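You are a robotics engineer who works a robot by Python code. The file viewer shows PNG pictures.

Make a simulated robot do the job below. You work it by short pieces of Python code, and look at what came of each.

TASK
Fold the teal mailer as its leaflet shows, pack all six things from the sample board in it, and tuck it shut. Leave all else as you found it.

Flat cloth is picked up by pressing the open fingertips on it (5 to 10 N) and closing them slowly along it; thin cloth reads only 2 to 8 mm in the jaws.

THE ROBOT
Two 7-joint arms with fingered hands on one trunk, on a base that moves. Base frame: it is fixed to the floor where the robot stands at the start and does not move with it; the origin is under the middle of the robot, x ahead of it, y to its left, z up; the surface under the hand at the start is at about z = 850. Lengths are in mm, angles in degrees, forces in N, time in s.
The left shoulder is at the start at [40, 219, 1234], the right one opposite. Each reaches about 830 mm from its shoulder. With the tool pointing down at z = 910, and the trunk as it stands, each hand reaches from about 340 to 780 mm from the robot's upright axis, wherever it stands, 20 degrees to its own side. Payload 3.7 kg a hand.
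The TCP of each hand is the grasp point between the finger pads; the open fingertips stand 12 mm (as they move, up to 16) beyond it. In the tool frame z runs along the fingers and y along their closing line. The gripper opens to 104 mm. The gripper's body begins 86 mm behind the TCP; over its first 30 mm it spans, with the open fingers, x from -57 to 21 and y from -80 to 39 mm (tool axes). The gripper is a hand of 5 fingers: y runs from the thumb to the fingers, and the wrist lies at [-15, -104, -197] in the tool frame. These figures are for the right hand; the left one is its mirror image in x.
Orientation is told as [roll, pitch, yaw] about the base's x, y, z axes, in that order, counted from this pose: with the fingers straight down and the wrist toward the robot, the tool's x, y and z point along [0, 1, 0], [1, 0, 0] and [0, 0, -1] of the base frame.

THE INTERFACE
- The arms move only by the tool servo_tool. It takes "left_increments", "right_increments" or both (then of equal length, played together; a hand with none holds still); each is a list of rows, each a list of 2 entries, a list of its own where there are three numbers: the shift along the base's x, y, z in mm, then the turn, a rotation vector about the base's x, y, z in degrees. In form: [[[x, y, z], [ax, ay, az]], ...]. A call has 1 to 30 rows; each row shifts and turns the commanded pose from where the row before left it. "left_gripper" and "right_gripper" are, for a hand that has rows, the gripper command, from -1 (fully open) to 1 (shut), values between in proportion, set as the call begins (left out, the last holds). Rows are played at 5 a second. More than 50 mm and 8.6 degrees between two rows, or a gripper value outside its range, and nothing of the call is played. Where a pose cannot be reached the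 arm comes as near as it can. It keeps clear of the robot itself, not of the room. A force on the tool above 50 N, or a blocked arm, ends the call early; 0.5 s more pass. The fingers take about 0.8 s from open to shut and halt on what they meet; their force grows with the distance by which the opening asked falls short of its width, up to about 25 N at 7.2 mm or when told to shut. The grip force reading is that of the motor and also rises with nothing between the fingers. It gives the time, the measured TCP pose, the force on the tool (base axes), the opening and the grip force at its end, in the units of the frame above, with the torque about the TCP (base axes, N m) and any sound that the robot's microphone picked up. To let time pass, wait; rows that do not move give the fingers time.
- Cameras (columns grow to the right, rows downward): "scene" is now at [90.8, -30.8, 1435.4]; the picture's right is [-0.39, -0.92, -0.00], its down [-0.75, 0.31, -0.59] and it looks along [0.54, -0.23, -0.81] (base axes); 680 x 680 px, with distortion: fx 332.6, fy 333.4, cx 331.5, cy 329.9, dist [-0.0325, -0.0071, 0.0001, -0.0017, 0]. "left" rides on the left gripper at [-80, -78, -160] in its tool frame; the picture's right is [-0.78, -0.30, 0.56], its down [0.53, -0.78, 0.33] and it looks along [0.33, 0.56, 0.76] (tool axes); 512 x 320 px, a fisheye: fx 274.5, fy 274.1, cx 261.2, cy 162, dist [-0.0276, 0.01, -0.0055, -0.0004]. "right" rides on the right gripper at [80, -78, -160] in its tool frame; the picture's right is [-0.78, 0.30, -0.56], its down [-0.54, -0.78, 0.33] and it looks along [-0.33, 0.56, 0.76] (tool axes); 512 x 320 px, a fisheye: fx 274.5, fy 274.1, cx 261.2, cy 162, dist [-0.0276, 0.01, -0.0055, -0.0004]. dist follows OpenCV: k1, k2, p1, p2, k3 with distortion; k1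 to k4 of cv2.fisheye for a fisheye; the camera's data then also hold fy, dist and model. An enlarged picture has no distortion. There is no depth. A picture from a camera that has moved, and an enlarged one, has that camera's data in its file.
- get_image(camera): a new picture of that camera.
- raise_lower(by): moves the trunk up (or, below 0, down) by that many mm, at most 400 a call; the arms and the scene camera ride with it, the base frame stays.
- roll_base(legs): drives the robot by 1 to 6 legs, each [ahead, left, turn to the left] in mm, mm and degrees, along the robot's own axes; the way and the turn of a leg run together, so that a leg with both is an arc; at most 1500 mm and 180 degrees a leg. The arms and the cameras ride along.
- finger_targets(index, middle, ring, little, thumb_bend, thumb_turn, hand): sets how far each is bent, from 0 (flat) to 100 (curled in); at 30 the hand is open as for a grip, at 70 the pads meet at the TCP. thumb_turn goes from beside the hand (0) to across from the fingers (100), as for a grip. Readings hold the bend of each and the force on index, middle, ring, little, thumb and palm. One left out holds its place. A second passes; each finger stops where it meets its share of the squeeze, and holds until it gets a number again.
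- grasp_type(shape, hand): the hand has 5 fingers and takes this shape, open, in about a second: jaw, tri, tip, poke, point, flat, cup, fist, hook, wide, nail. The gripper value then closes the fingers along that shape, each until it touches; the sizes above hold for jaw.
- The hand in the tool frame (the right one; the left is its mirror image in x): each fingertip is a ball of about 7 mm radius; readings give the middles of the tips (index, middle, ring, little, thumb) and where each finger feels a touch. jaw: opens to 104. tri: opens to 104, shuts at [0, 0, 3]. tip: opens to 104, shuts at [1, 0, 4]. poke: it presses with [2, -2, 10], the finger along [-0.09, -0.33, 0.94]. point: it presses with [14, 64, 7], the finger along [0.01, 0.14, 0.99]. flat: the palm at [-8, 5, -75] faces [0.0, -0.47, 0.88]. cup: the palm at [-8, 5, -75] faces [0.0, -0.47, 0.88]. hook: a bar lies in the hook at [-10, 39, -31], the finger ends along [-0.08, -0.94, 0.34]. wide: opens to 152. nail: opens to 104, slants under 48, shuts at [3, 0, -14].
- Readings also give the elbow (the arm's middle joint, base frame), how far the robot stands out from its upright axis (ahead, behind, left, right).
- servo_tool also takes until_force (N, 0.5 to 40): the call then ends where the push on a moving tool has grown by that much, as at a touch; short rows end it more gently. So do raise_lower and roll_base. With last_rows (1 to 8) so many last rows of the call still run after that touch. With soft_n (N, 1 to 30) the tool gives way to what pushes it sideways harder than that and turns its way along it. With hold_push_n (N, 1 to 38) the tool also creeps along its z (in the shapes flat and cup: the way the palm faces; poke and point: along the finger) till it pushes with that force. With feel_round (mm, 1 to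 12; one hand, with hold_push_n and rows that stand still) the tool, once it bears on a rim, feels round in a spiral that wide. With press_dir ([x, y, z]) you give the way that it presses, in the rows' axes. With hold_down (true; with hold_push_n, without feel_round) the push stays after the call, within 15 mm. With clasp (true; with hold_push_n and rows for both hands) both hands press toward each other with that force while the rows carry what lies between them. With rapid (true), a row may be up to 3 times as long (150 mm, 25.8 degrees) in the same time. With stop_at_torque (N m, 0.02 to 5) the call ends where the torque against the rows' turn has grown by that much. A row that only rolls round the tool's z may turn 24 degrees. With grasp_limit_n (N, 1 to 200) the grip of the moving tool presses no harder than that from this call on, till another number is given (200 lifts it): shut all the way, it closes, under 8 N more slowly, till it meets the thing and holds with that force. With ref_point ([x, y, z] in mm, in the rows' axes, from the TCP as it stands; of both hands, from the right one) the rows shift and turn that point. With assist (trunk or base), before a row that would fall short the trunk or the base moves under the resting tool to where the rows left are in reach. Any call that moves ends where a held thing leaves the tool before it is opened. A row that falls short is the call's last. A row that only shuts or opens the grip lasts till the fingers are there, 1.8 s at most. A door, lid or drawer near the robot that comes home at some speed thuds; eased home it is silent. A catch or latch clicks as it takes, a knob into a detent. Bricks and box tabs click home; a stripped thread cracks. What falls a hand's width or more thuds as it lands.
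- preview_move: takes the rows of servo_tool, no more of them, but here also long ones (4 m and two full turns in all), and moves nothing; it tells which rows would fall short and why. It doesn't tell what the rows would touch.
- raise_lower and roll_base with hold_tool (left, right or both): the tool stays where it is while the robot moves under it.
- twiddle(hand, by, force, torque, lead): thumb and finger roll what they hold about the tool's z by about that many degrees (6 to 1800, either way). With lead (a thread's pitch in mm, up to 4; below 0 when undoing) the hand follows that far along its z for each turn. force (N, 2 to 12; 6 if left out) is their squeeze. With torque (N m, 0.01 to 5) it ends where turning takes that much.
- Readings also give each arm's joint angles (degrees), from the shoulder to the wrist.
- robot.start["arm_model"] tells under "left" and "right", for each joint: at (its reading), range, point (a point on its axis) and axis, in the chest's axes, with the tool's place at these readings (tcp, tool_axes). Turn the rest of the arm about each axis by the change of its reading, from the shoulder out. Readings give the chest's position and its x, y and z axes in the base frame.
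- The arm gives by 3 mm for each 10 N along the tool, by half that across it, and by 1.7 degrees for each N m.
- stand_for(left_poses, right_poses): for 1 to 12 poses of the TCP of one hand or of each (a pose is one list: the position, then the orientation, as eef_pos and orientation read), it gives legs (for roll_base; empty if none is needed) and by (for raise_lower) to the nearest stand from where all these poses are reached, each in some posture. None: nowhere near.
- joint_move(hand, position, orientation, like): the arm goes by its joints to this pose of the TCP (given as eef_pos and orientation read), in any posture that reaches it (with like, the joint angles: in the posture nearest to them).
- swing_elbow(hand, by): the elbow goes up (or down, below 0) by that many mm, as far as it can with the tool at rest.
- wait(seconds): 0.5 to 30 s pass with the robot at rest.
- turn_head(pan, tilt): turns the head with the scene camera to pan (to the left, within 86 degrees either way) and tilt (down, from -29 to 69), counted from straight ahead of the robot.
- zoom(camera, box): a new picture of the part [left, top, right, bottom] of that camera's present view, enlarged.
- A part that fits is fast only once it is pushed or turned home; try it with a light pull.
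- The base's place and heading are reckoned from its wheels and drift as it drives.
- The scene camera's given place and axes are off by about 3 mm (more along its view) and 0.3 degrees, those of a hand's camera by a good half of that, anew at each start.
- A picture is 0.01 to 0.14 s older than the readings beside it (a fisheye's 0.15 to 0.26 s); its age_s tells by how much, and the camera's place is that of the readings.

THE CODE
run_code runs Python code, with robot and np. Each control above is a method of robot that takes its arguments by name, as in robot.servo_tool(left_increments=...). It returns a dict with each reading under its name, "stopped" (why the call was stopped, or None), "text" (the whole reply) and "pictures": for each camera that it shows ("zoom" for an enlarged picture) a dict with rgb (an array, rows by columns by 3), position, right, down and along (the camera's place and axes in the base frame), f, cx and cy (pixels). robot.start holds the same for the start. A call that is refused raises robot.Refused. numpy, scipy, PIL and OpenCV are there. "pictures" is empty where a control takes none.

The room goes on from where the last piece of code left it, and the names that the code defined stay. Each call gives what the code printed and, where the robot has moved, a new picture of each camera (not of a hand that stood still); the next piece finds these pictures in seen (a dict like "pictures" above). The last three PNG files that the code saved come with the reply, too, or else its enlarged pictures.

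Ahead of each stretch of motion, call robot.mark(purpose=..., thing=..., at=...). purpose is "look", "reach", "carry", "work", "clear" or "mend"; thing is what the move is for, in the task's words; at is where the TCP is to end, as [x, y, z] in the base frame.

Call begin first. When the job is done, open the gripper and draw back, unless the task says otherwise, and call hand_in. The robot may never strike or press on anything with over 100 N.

Request:
begin()

```text
The code runs in /workdir/runs/start0.
time: 0.0
left_eef_pos: [487.4, -29.1, 990.9]
left_orientation: [0.1, 0.1, 0.1]
left_force: [0.2, 0.0, -0.2]
left_moment: [0.01, 0.02, -0.03]
left_grip_width: 103.7
left_grip_force: 0.0
left_shape: jaw
left_bend: [30.0, 30.0, 30.0, 30.0, 30.0, 97.0]
left_finger forces: [0.0, 0.0, 0.0, 0.0, 0.0, 0.0]
left_fingertips: [[-5.6, 57.7, 2.9], [11.1, 58.8, 3.5], [28.2, 60.7, 0.0], [42.8, 57.1, -19.2], [0.6, -59.2, 1.9]]
left_joint angles: [57.6, 8.5, -62.1, 102.5, 22.7, -104.0, 65.8]
left_elbow: [313.9, 249.5, 1074.7]
right_eef_pos: [428.8, -363.4, 1027.1]
right_orientation: [0.2, 0.1, 0.0]
right_force: [-0.7, -0.3, -0.5]
right_moment: [0.02, 0.03, 0.0]
right_grip_width: 103.6
right_grip_force: 0.0
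right_shape: jaw
right_bend: [30.0, 30.0, 30.0, 30.0, 30.0, 97.0]
right_finger forces: [0.1, 0.1, 0.0, 0.0, 0.0, 0.0]
right_fingertips: [[6.0, 57.7, 3.0], [-11.3, 58.6, 3.8], [-28.3, 58.7, -0.3], [-43.8, 57.4, -19.0], [-0.3, -59.6, 2.0]]
right_joint angles: [16.1, 43.7, 11.6, 124.0, 45.9, -101.2, 15.7]
right_elbow: [123.4, -437.5, 1023.0]
trunk travel left (down, up): [-471.0, 0.0]
robot x, y, heading: [-0.9, -0.6, 0.0]
stands out: [563.0, 288.0, 311.0, 517.0]
chest position: [2.5, -2.1, 1233.6]
chest axes: [[1.0, 0.0, -0.0023], [0.0, 1.0, 0.0017], [0.0023, -0.0017, 1.0]]
head pan, tilt: [-22.8, 53.8]
at 0 s; pictures: scene, right, left
```

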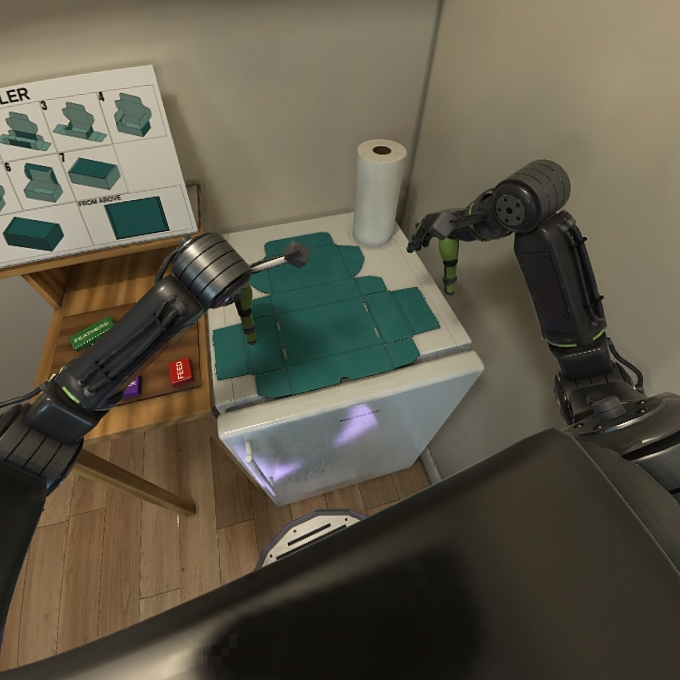

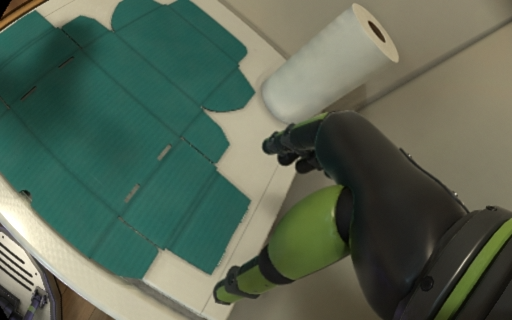

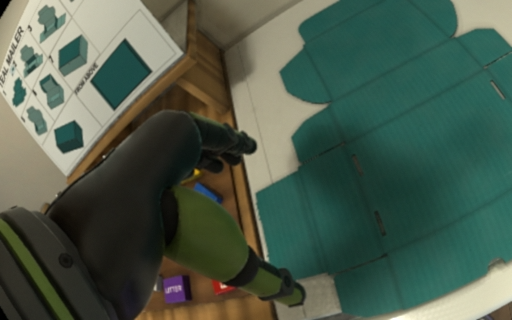

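```python
import numpy as np, cv2
from PIL import Image
print(robot.start.keys())
print(robot.start['arm_model'])
for k,v in robot.start['pictures'].items():
    print(k,{a:b for a,b in v.items() if a!='rgb'})
r=robot.zoom(camera='scene',box=[0,60,210,270]); Image.fromarray(r['pictures']['zoom']['rgb']).save('z1.png')
r=robot.zoom(camera='scene',box=[200,190,460,450]); Image.fromarray(r['pictures']['zoom']['rgb']).save('z2.png')
r=robot.zoom(camera='scene',box=[20,270,230,480]); Image.fromarray(r['pictures']['zoom']['rgb']).save('z3.png')
print({a:b for a,b in r['pictures']['zoom'].items() if a!='rgb'}, r['pictures']['zoom']['rgb'].shape)
```

```text
dict_keys(['stopped', 'text', 'time', 'left_eef_pos', 'left_orientation', 'left_force', 'left_moment', 'left_grip_width', 'left_grip_force', 'left_shape', 'left_bend', 'left_finger forces', 'left_fingertips', 'left_joint angles', 'left_elbow', 'right_eef_pos', 'right_orientation', 'right_force', 'right_moment', 'right_grip_width', 'right_grip_force', 'right_shape', 'right_bend', 'right_finger forces', 'right_fingertips', 'right_joint angles', 'right_elbow', 'trunk travel left (down, up)', 'robot x, y, heading', 'stands out', 'chest position', 'chest axes', 'head pan, tilt', 'pictures', 'arm_model'])
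{'left': {'at': [57.59, 8.5, -62.06, 102.53, 22.72, -103.97, 65.81], 'range': [[-66.0, 170.0], [-23.0, 147.0], [-147.0, 147.0], [2.0, 144.0], [-164.0, 164.0], [-115.0, 115.0], [-172.0, 172.0]], 'point': [[37.2, 152.7, 0.4], [37.2, 221.2, 0.3], [116.8, 235.2, -50.0], [309.7, 250.3, -160.8], [343.6, 166.6, -128.9], [377.5, -9.5, -42.4], [410.8, -9.6, -86.2]], 'axis': [[0.0, -1.0, 0.0017], [0.5341, 0.0014, 0.8454], [-0.8361, -0.147, 0.5285], [-0.4133, -0.4648, -0.7831], [-0.1707, 0.8842, -0.4347], [-0.7267, -0.4109, -0.5505], [-0.6045, 0.0019, 0.7966]], 'slides': [False, False, False, False, False, False, False], 'tcp': [482.7, -25.0, -239.2], 'tool_axes': [[0.0001, 1.0, -0.0023], [1.0, -0.0001, 0.0034], [0.0034, -0.0023, -1.0]]}, 'right': {'at': [16.08, 43.74, 11.6, 123.99, 45.87, -101.2, 15.7], 'range': [[-66.0, 170.0], [-23.0, 147.0], [-147.0, 147.0], [2.0, 144.0], [-164.0, 164.0], [-115.0, 115.0], [-172.0, 172.0]], 'point': [[37.2, -148.6, 0.9], [37.2, -217.1, 1.0], [56.4, -283.0, -64.9], [119.3, -439.7, -210.5], [192.2, -427.7, -149.5], [318.6, -374.5, -5.2], [351.8, -374.6, -49.0]], 'axis': [[0.0, -1.0, 0.0017], [-0.9602, -0.0005, -0.2792], [0.2017, -0.6925, -0.6926], [-0.3822, -0.7067, 0.5953], [0.6349, 0.2672, 0.7249], [0.2158, -0.9623, 0.1657], [0.6044, -0.0017, -0.7967]], 'slides': [False, False, False, False, False, False, False], 'tcp': [423.7, -359.9, -202.1], 'tool_axes': [[-0.0001, 1.0, -0.0023], [1.0, 0.0002, 0.0032], [0.0032, -0.0023, -1.0]]}}
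scene {'position': array([  90.8,  -30.8, 1435.4]), 'right': array([-3.873e-01, -9.220e-01, -7.000e-04]), 'down': array([-0.7454,  0.3135, -0.5883]), 'along': array([ 0.5426, -0.2274, -0.8086]), 'f': 332.6, 'cx': 331.5, 'cy': 329.9, 'fy': 333.4, 'dist': array([-0.0325, -0.0071,  0.0001, -0.0017,  0.    ]), 'model': 'radial', 'age_s': 0.04}
right {'position': array([ 350.8, -283.6, 1187.7]), 'right': array([ 0.2972, -0.776 ,  0.5564]), 'down': array([-0.7765, -0.5355, -0.3322]), 'along': array([ 0.5557, -0.3333, -0.7617]), 'f': 274.5, 'cx': 261.2, 'cy': 162.0, 'fy': 274.1, 'dist': array([-0.0276,  0.01  , -0.0055, -0.0004]), 'model': 'fisheye', 'age_s': 0.209}
left {'position': array([ 410.2, -106.8, 1150.8]), 'right': array([-0.2972, -0.7749, -0.5577]), 'down': array([-0.7765,  0.5361, -0.331 ]), 'along': array([ 0.5555,  0.3347, -0.7612]), 'f': 274.5, 'cx': 261.2, 'cy': 162.0, 'fy': 274.1, 'dist': array([-0.0276,  0.01  , -0.0055, -0.0004]), 'model': 'fisheye', 'age_s': 0.204}
{'position': array([  90.8,  -30.8, 1435.4]), 'right': array([-3.873e-01, -9.220e-01, -7.000e-04]), 'down': array([-0.7454,  0.3135, -0.5883]), 'along': array([ 0.5426, -0.2274, -0.8086]), 'f': 1010.9, 'cx': 989.1, 'cy': 195.9, 'age_s': 0.04} (680, 680, 3)
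at 0 s; pictures: z1.png, z2.png, z3.png
```

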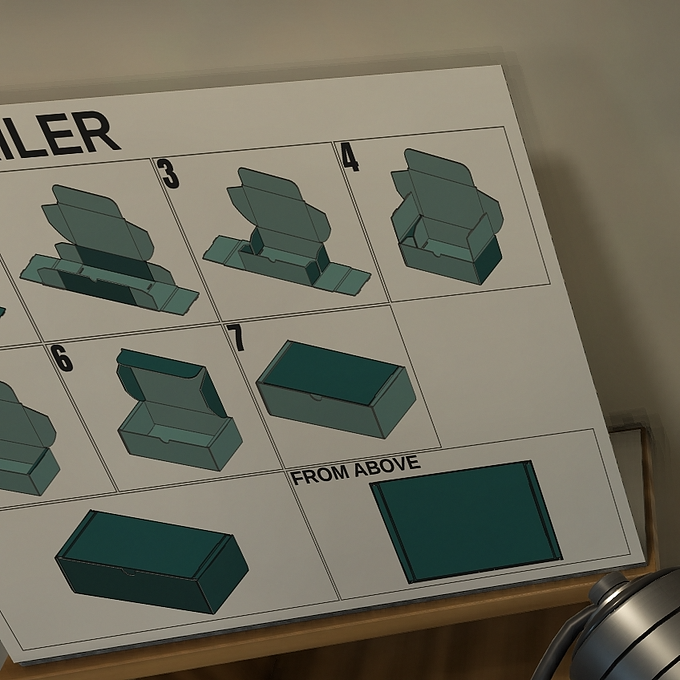

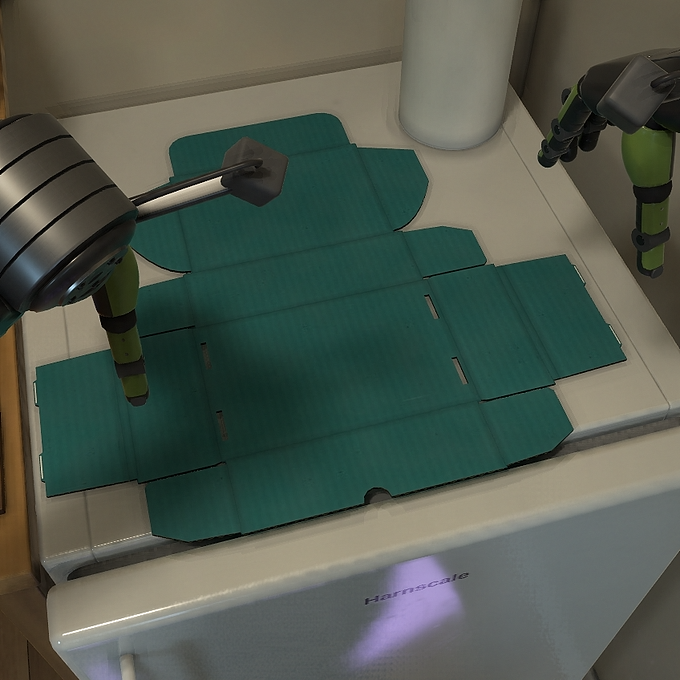

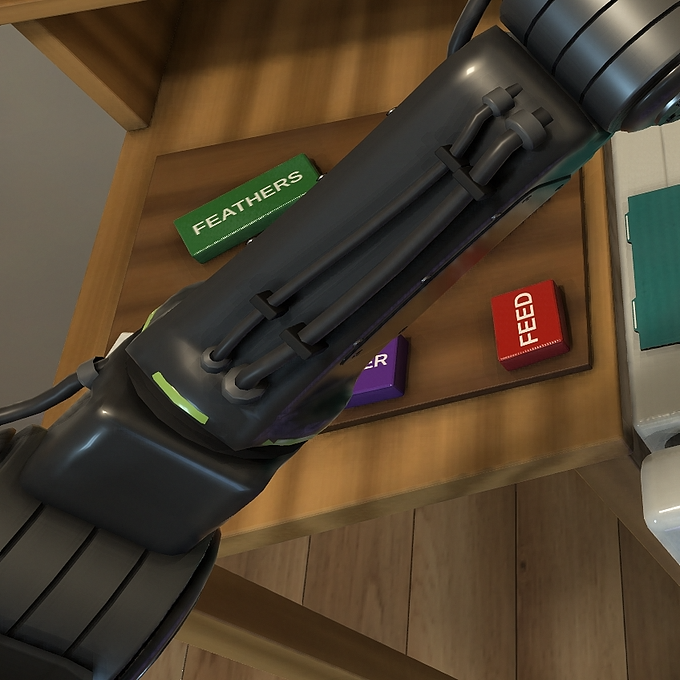

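```python
robot.mark(purpose="look", thing="leaflet", at=[487,-29,991])
r=robot.turn_head(pan=18, tilt=40)
print(r['text'])
P=r['pictures']
print({a:b for a,b in P['scene'].items() if a!='rgb'})
```

```text
time: 1.5
left_eef_pos: [487.4, -29.1, 990.8]
left_orientation: [0.1, 0.1, 0.1]
left_force: [-0.1, -0.3, -0.7]
left_moment: [-0.02, 0.02, 0.0]
left_grip_width: 103.7
left_grip_force: 0.1
left_shape: jaw
left_bend: [30.0, 30.0, 30.0, 30.0, 30.0, 97.0]
left_finger forces: [0.0, 0.0, 0.0, 0.0, 0.0, 0.1]
left_fingertips: [[-5.6, 57.7, 2.9], [11.1, 58.8, 3.5], [28.2, 60.7, 0.0], [42.8, 57.1, -19.2], [0.6, -59.2, 1.9]]
left_joint angles: [57.6, 8.4, -62.1, 102.4, 22.7, -104.0, 65.8]
left_elbow: [311.1, 248.0, 1074.8]
right_eef_pos: [428.5, -363.4, 1027.2]
right_orientation: [0.2, 0.1, 0.0]
right_force: [-0.6, -0.1, -0.9]
right_moment: [-0.02, 0.01, 0.01]
right_grip_width: 103.6
right_grip_force: 0.1
right_shape: jaw
right_bend: [30.0, 30.0, 30.0, 30.0, 30.0, 97.0]
right_finger forces: [0.0, 0.1, 0.0, 0.0, 0.0, 0.0]
right_fingertips: [[6.0, 57.7, 3.0], [-11.3, 58.6, 3.8], [-28.3, 58.7, -0.3], [-43.8, 57.4, -19.0], [-0.3, -59.6, 2.0]]
right_joint angles: [16.1, 43.8, 11.6, 124.0, 46.0, -101.3, 15.7]
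right_elbow: [123.4, -437.5, 1023.0]
trunk travel left (down, up): [-471.0, 0.0]
robot x, y, heading: [-0.9, -0.6, 0.0]
stands out: [563.0, 288.0, 311.0, 518.0]
chest position: [2.5, -2.1, 1233.6]
chest axes: [[1.0, 0.0, -0.0023], [0.0, 1.0, 0.0017], [0.0023, -0.0017, 1.0]]
head pan, tilt: [18.0, 40.0]
Traceback (most recent call last):
  File "code2", line 6, in <module>
    print({a:b for a,b in P['scene'].items() if a!='rgb'})
                          ~^^^^^^^^^
KeyError: 'scene'
at 1 s; pictures: scene
```

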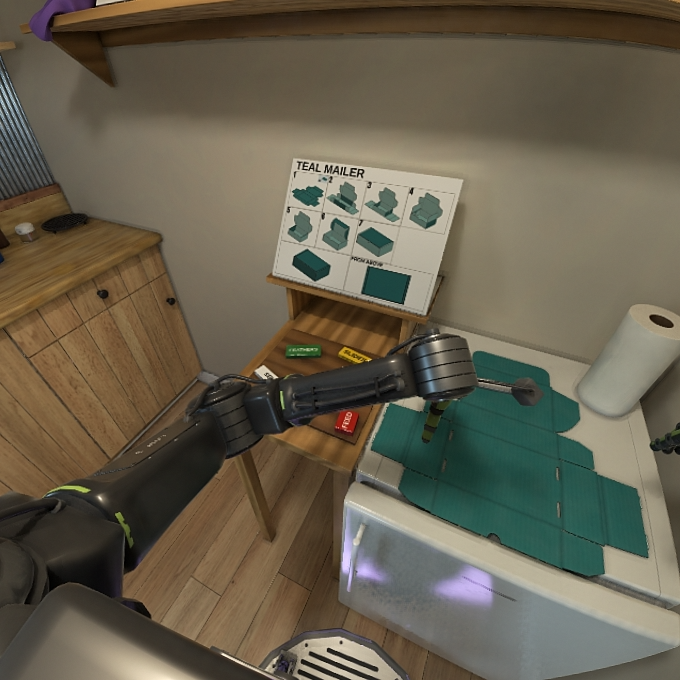

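```python
def Z(cam,box,name):
    r=robot.zoom(camera=cam,box=box); p=r['pictures']['zoom']; Image.fromarray(p['rgb']).save(name); return p
p=Z('scene',[265,145,465,345],'z1.png')
p=Z('scene',[280,160,370,250],'z2.png')
p=Z('scene',[360,175,450,265],'z3.png')
```

```text
at 1 s; pictures: z1.png, z2.png, z3.png
```

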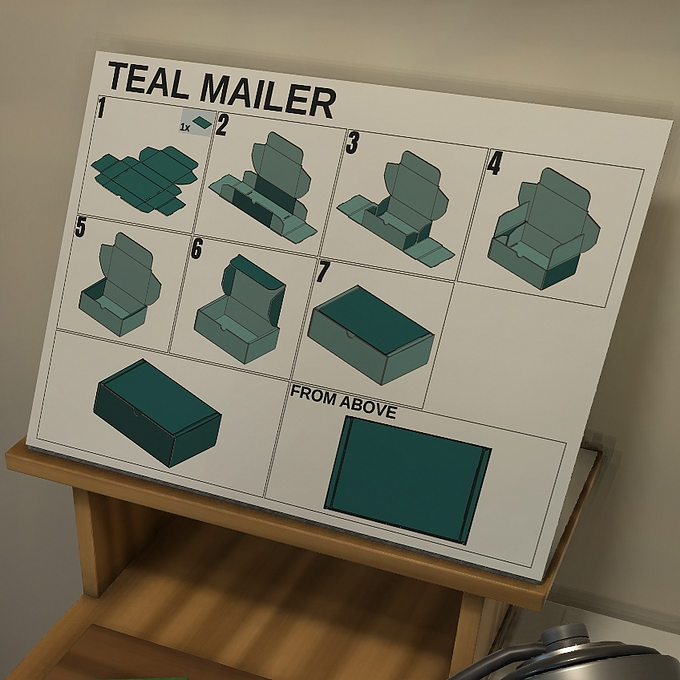

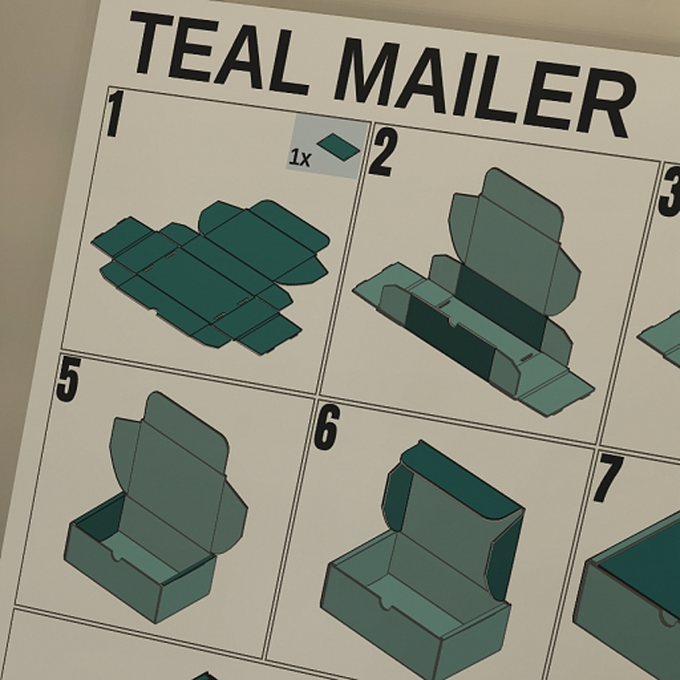

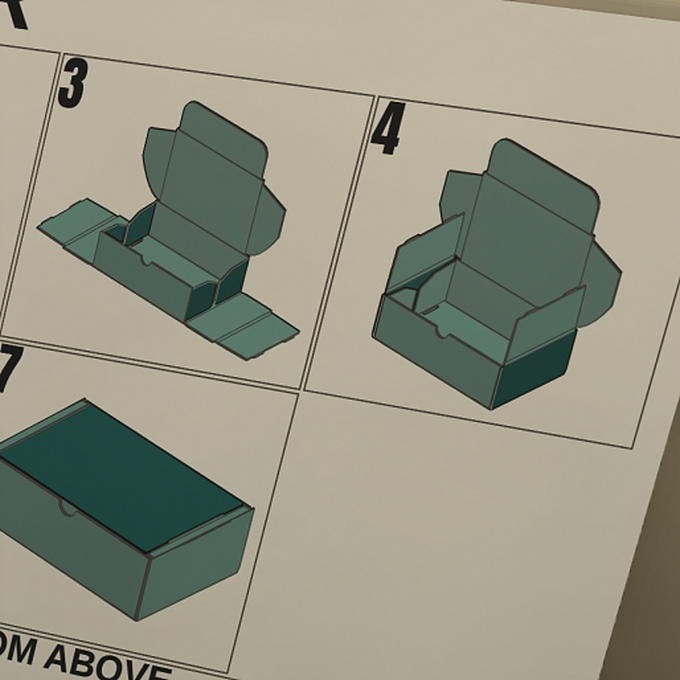

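```python
import numpy as np, cv2
from PIL import Image
def proj(p,X):
    X=np.asarray(X,float); d=X-np.array(p['position'])
    x=d@np.array(p['right']); y=d@np.array(p['down']); z=d@np.array(p['along'])
    fx=p['f']; fy=p.get('fy',fx); m=p.get('model',None)
    if m=='fisheye':
        r=np.hypot(x,y); th=np.arctan2(r,z); k=p['dist']
        td=th*(1+k[0]*th**2+k[1]*th**4+k[2]*th**6+k[3]*th**8)
        s=td/np.maximum(r,1e-9); u=x*s; v=y*s
    else:
        u=x/z; v=y/z
        if m is not None and 'dist' in p:
            k1,k2,p1,p2,k3=p['dist']; r2=u*u+v*v; c=1+k1*r2+k2*r2**2+k3*r2**3
            u,v=u*c+2*p1*u*v+p2*(r2+2*u*u), v*c+p1*(r2+2*v*v)+2*p2*u*v
    return np.stack([fx*u+p['cx'],fy*v+p['cy']],-1)
def ray(p,uv):
    fx=p['f']; fy=p.get('fy',fx); m=p.get('model',None)
    K=np.array([[fx,0,p['cx']],[0,fy,p['cy']],[0,0,1.]])
    pt=np.array(uv,float).reshape(1,1,2)
    if m=='fisheye': n=cv2.fisheye.undistortPoints(pt,K,np.array(p['dist'],float)).ravel()
    elif m is not None: n=cv2.undistortPoints(pt,K,np.array(p['dist'],float)).ravel()
    else: n=np.array([(uv[0]-p['cx'])/fx,(uv[1]-p['cy'])/fy])
    d=n[0]*np.array(p['right'])+n[1]*np.array(p['down'])+np.array(p['along'])
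    return np.array(p['position'],float), d/np.linalg.norm(d)
def onz(p,uv,z):
    o,d=ray(p,uv); return o+d*(z-o[2])/d[2]
def tri(obs):
    A=np.zeros((3,3)); b=np.zeros(3); rs=[ray(p,uv) for p,uv in obs]
    for o,d in rs:
        M=np.eye(3)-np.outer(d,d); A+=M; b+=M@o
    X=np.linalg.solve(A,b)
    return X,[float(np.linalg.norm(np.cross(X-o,d))) for o,d in rs]
def ortho(p,z,xr,yr,s=1.5,name=None,grid=50):
    xs=xr[1]-np.arange(int((xr[1]-xr[0])*s))/s; ys=yr[1]-np.arange(int((yr[1]-yr[0])*s))/s
    Y,X=np.meshgrid(ys,xs); P=np.stack([X,Y,np.full_like(X,z)],-1)
    uv=proj(p,P).astype(np.float32)
    im=cv2.remap(p['rgb'],uv[...,0],uv[...,1],cv2.INTER_CUBIC)
    im=np.clip((im/255.)**0.75*255,0,255).astype(np.uint8).copy()
    if grid:
        for x in np.arange(np.ceil(xr[0]/grid)*grid,xr[1],grid):
            r=int((xr[1]-x)*s); cv2.line(im,(0,r),(8,r),(255,255,0),1); cv2.putText(im,str(int(x)),(10,r+4),0,0.4,(255,255,0),1)
        for y in np.arange(np.ceil(yr[0]/grid)*grid,yr[1],grid):
            c=int((yr[1]-y)*s); cv2.line(im,(c,0),(c,8),(255,255,0),1); cv2.putText(im,str(int(y)),(c-14,20),0,0.4,(255,255,0),1)
        for x in np.arange(np.ceil(xr[0]/grid)*grid,xr[1],grid):
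            for y in np.arange(np.ceil(yr[0]/grid)*grid,yr[1],grid):
                cv2.circle(im,(int((yr[1]-y)*s),int((xr[1]-x)*s)),1,(255,0,0),-1)
    if name: Image.fromarray(im).save(name)
    return im
S0=robot.start['pictures']
pz=Z('scene',[355,300,679,624],'z1.png')
ortho(pz,850,(280,800),(-420,160),1.7,'o1.png')
pr=robot.get_image(camera='right')['pictures']['right']
pl=robot.get_image(camera='left')['pictures']['left']
a=ortho(pr,850,(280,800),(-420,160),1.2); b=ortho(pl,850,(280,800),(-420,160),1.2)
Image.fromarray(np.hstack([b,a])).save('o2.png')
```

```text
at 1 s; pictures: z1.png, o1.png, o2.png
```

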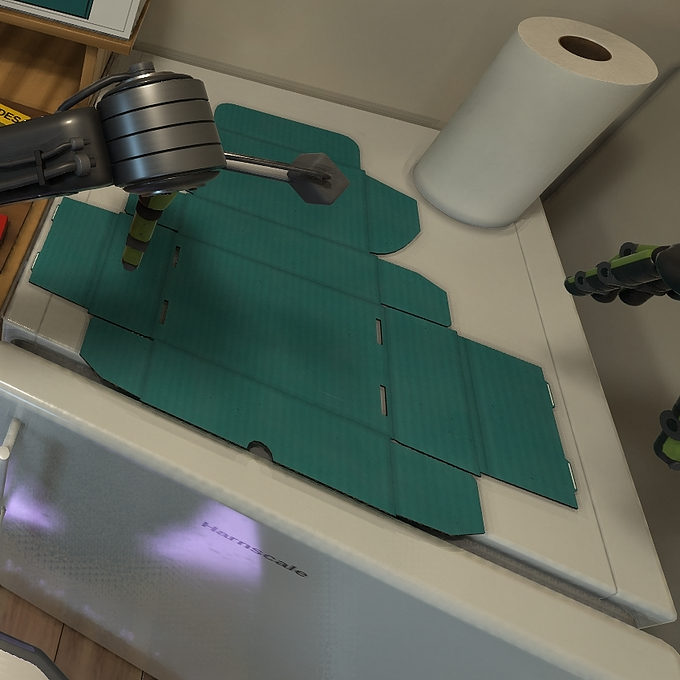

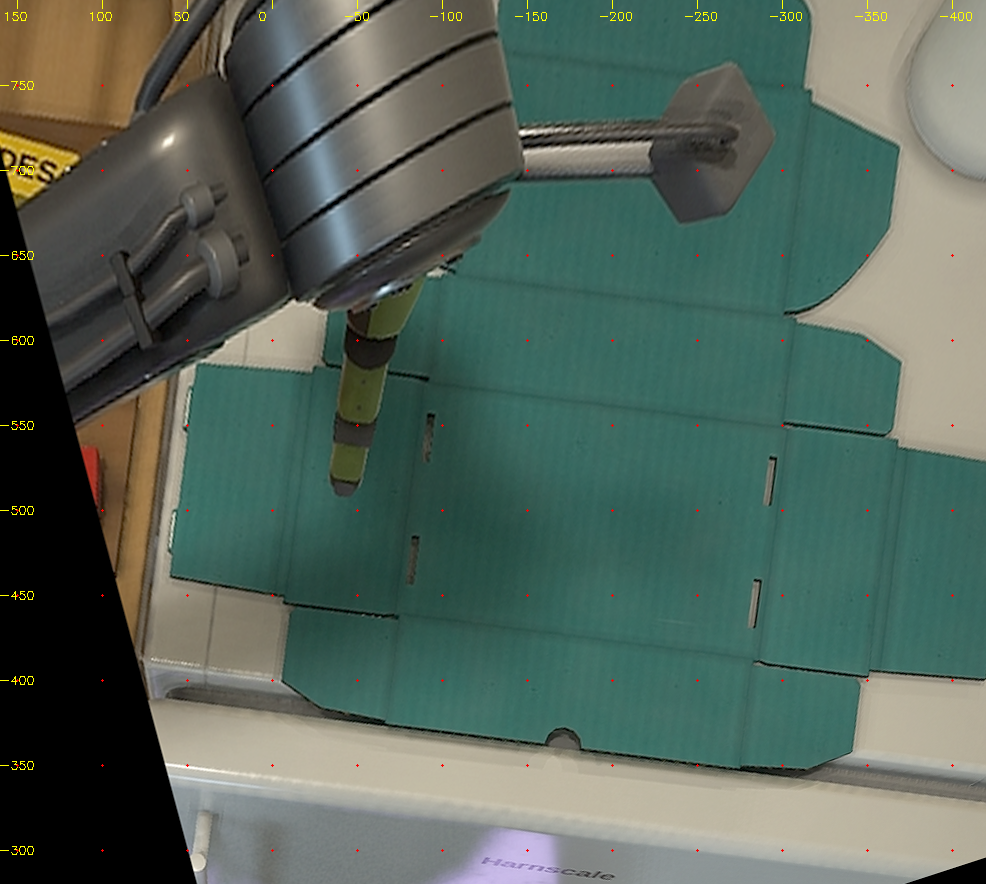

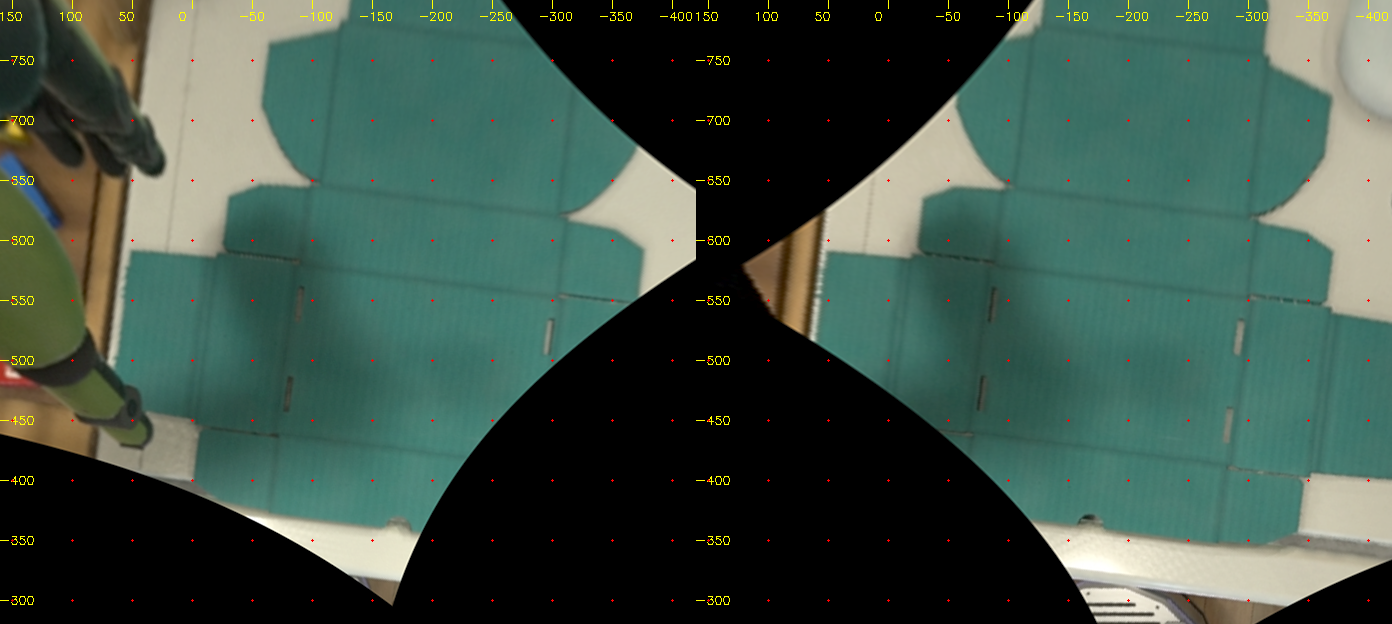

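```python
ps=robot.get_image(camera='scene')['pictures']['scene']
ortho(ps,850,(200,1100),(-650,650),0.9,'o1.png',grid=100)
ortho(S0['scene'],850,(200,1100),(-650,650),0.9,'o2.png',grid=100)
pa=Z('scene',[345,380,465,500],'z1.png')
```

```text
at 1 s; pictures: o1.png, o2.png, z1.png
```

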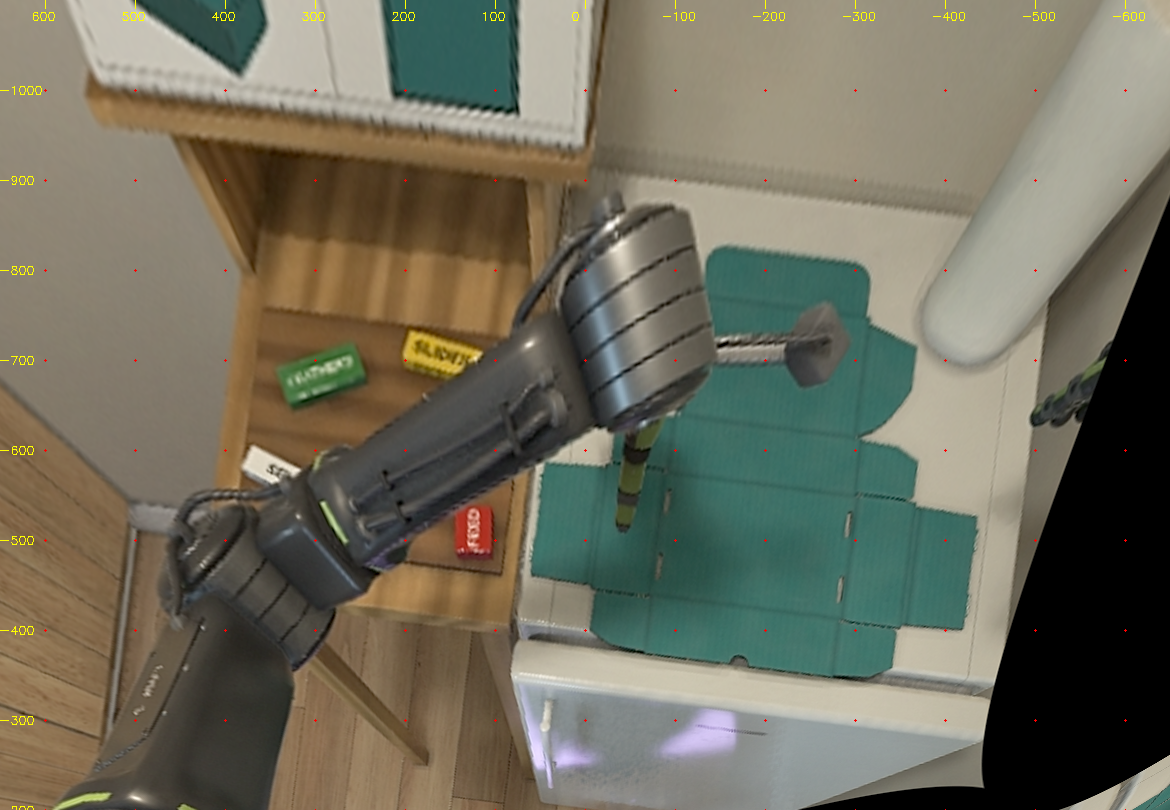

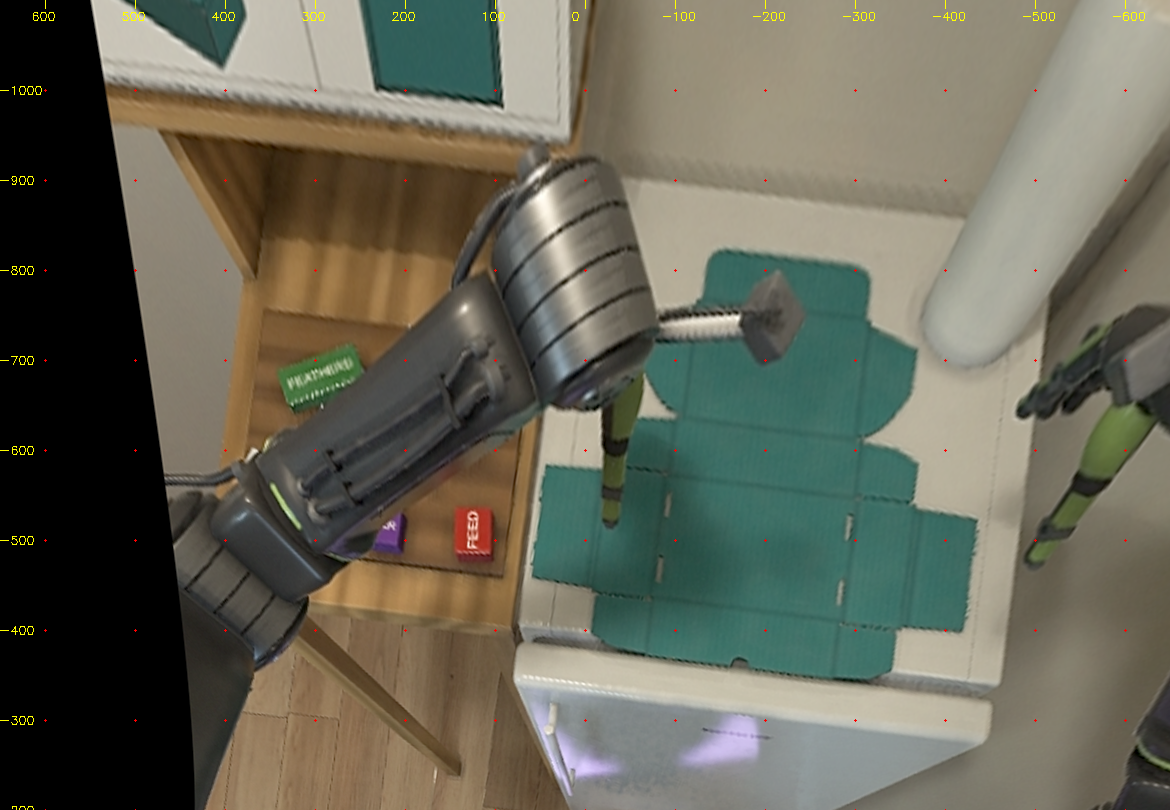

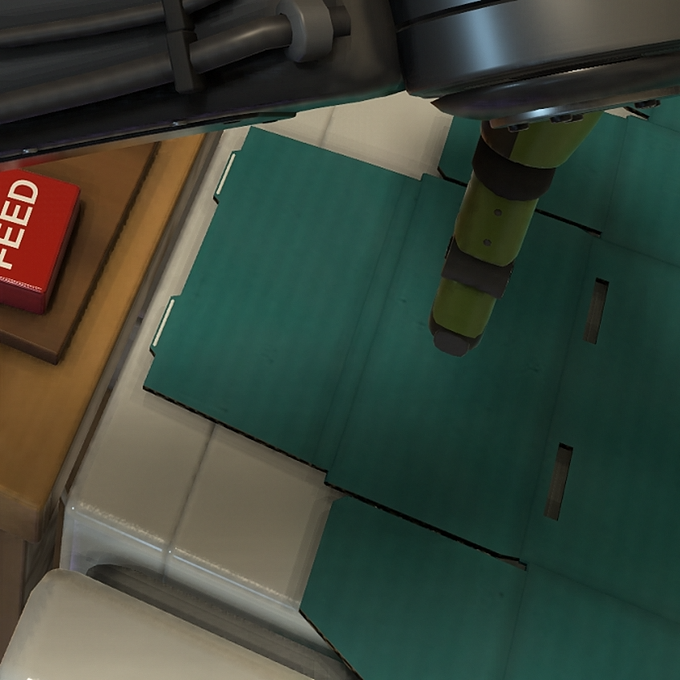

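```python
pb=Z('scene',[545,455,665,575],'z1.png')
pc=Z('scene',[440,470,560,590],'z2.png')
pd_=Z('scene',[240,320,400,480],'z3.png')
```

```text
at 1 s; pictures: z1.png, z2.png, z3.png
```

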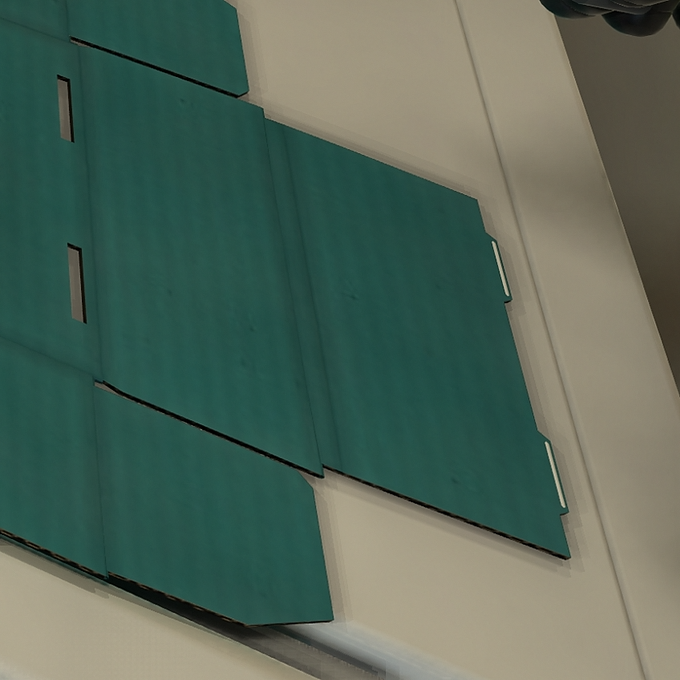

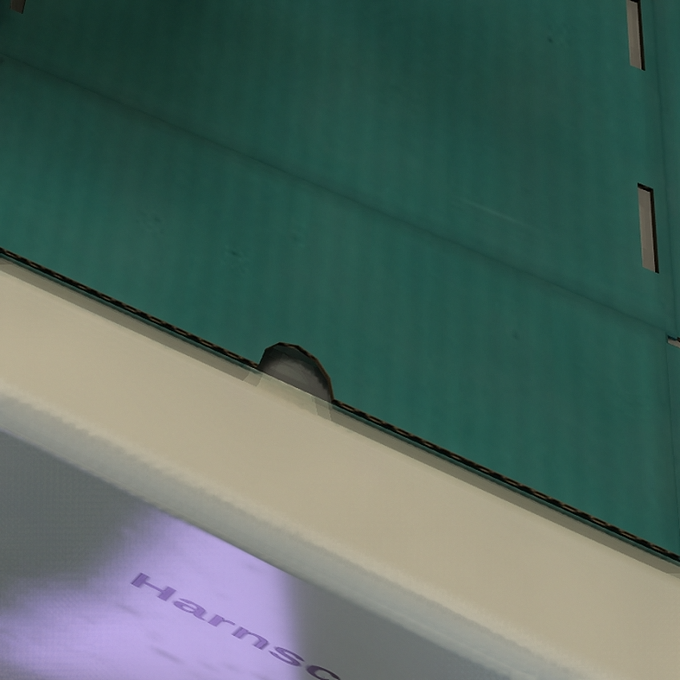

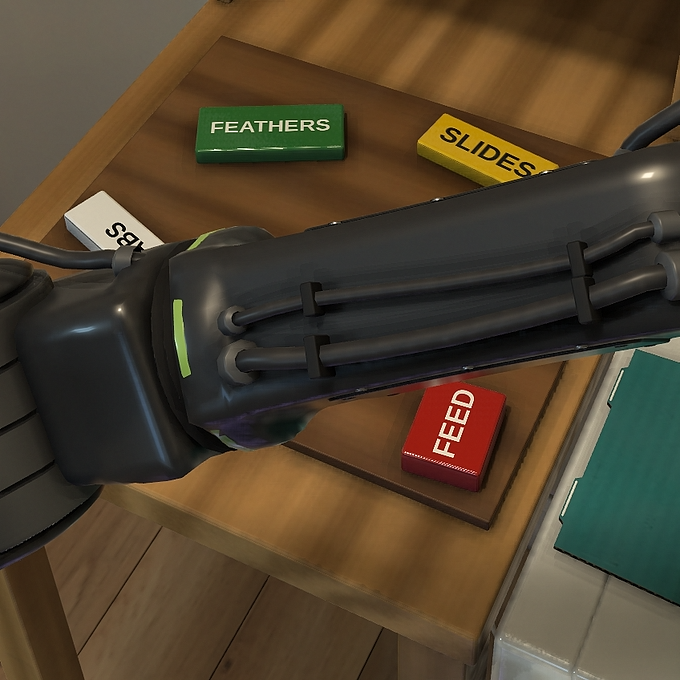

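```python
zr=Z('right',[100,130,200,230],'z1.png')
zl=Z('left',[320,140,420,240],'z2.png')
zr2=Z('right',[0,40,100,140],'z3.png')
print(zr['rgb'].shape)
```

```text
(512, 512, 3)
at 1 s; pictures: z1.png, z2.png, z3.png
```

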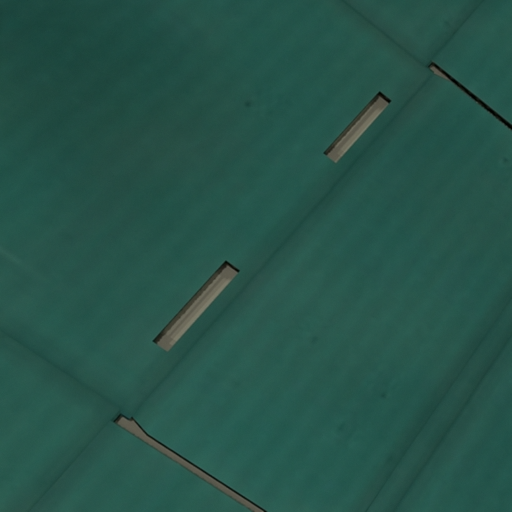

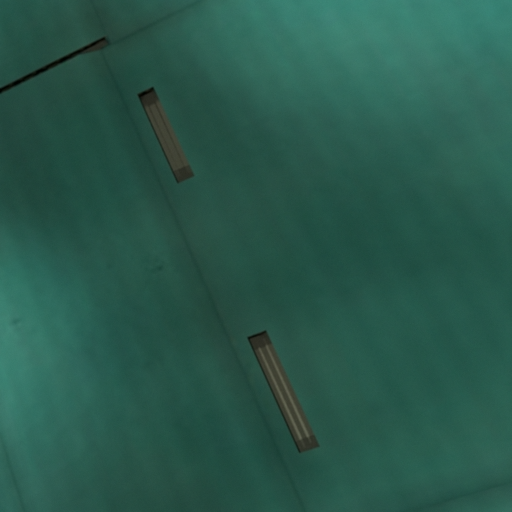

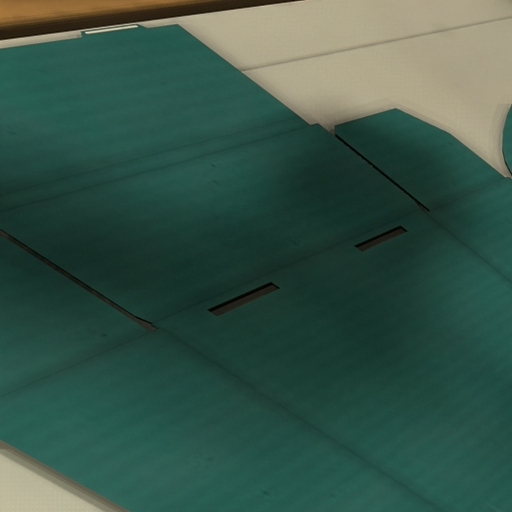

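```python
# left-back slot far-left corner, etc.
print(tri([(zl,(138,95)),(zr2,(402,226)),(pa,(596,278))]))
print(tri([(zl,(152,88)),(zr2,(408,231)),(pa,(609,281))]))
print(tri([(zl,(301,453)),(zr2,(208,310)),(pa,(544,516))]))
print(tri([(zl,(319,446)),(zr2,(216,316)),(pa,(559,521))]))
print(tri([(zr,(380,92)),(pb,(57,74))]))
print(tri([(zr,(167,351)),(pb,(87,323))]))
print(tri([(zr,(153,341)),(pb,(73,319))]))
```

```text
(array([558.07842531, -90.19036688, 851.83066157]), [1.3922048314041764, 1.4070747857298422, 2.628910489751614])
(array([557.10338996, -94.57777482, 852.90236743]), [1.4626777896480117, 1.114530502498716, 2.4053489129546026])
(array([455.75980628, -77.46220331, 853.4111371 ]), [0.9102218232751706, 1.2111743290092785, 1.6640612402464068])
(array([455.0015646 , -82.00549037, 854.42005506]), [1.0750335266186384, 0.9446679265794447, 1.796448138948894])
(array([ 533.85686209, -293.4310435 ,  848.41250955]), [0.9730747587977429, 0.9730747587976304])
(array([ 430.76813984, -284.37702687,  850.35135469]), [0.2812811486515286, 0.2812811486515208])
(array([ 431.37154799, -280.08308249,  849.61727859]), [0.5767064630115062, 0.5767064630115003])
at 1 s; pictures: none, as the robot has not moved
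```

```python
class Fr:
    def __init__(s,o,yaw):
        s.o=np.array([o[0],o[1],850.]); s.yaw=yaw; c,n=np.cos(np.radians(yaw)),np.sin(np.radians(yaw))
        s.R=np.array([[c,-n,0],[n,c,0],[0,0,1.]])
    def w(s,P): return np.asarray(P,float)@s.R.T+s.o
    def l(s,P): return (np.asarray(P,float)-s.o)@s.R
B=Fr((494,-186.5),-7.2)
def orthoB(p,z,xr,yr,s=2,name=None,grid=50,F=None):
    F=F or B
    xs=xr[1]-np.arange(int((xr[1]-xr[0])*s))/s; ys=yr[1]-np.arange(int((yr[1]-yr[0])*s))/s
    Y,X=np.meshgrid(ys,xs); P=F.w(np.stack([X,Y,np.full_like(X,z)],-1))
    uv=proj(p,P).astype(np.float32)
    im=cv2.remap(p['rgb'],uv[...,0],uv[...,1],cv2.INTER_CUBIC)
    im=np.clip((im/255.)**0.75*280,0,255).astype(np.uint8).copy()
    for x in np.arange(np.ceil(xr[0]/grid)*grid,xr[1],grid):
        r=int((xr[1]-x)*s); cv2.putText(im,str(int(x)),(2,r+4),0,0.4,(255,255,0),1)
        for y in np.arange(np.ceil(yr[0]/grid)*grid,yr[1],grid):
            cv2.circle(im,(int((yr[1]-y)*s),r),1,(255,0,0),-1)
    for y in np.arange(np.ceil(yr[0]/grid)*grid,yr[1],grid):
        c=int((yr[1]-y)*s); cv2.putText(im,str(int(y)),(c-14,12),0,0.4,(255,255,0),1)
    if name: Image.fromarray(im).save(name)
    return im
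zR=Z('right',[0,0,300,300],'t.png'); zL=Z('left',[230,0,512,320],'t.png')
orthoB(pz,3,(-200,400),(-320,300),2,'o1.png')
orthoB(zR,3,(-200,400),(-320,300),2,'o2.png')
orthoB(zL,3,(-200,400),(-320,300),2,'o3.png')
```

```text
at 1 s; pictures: o1.png, o2.png, o3.png
```

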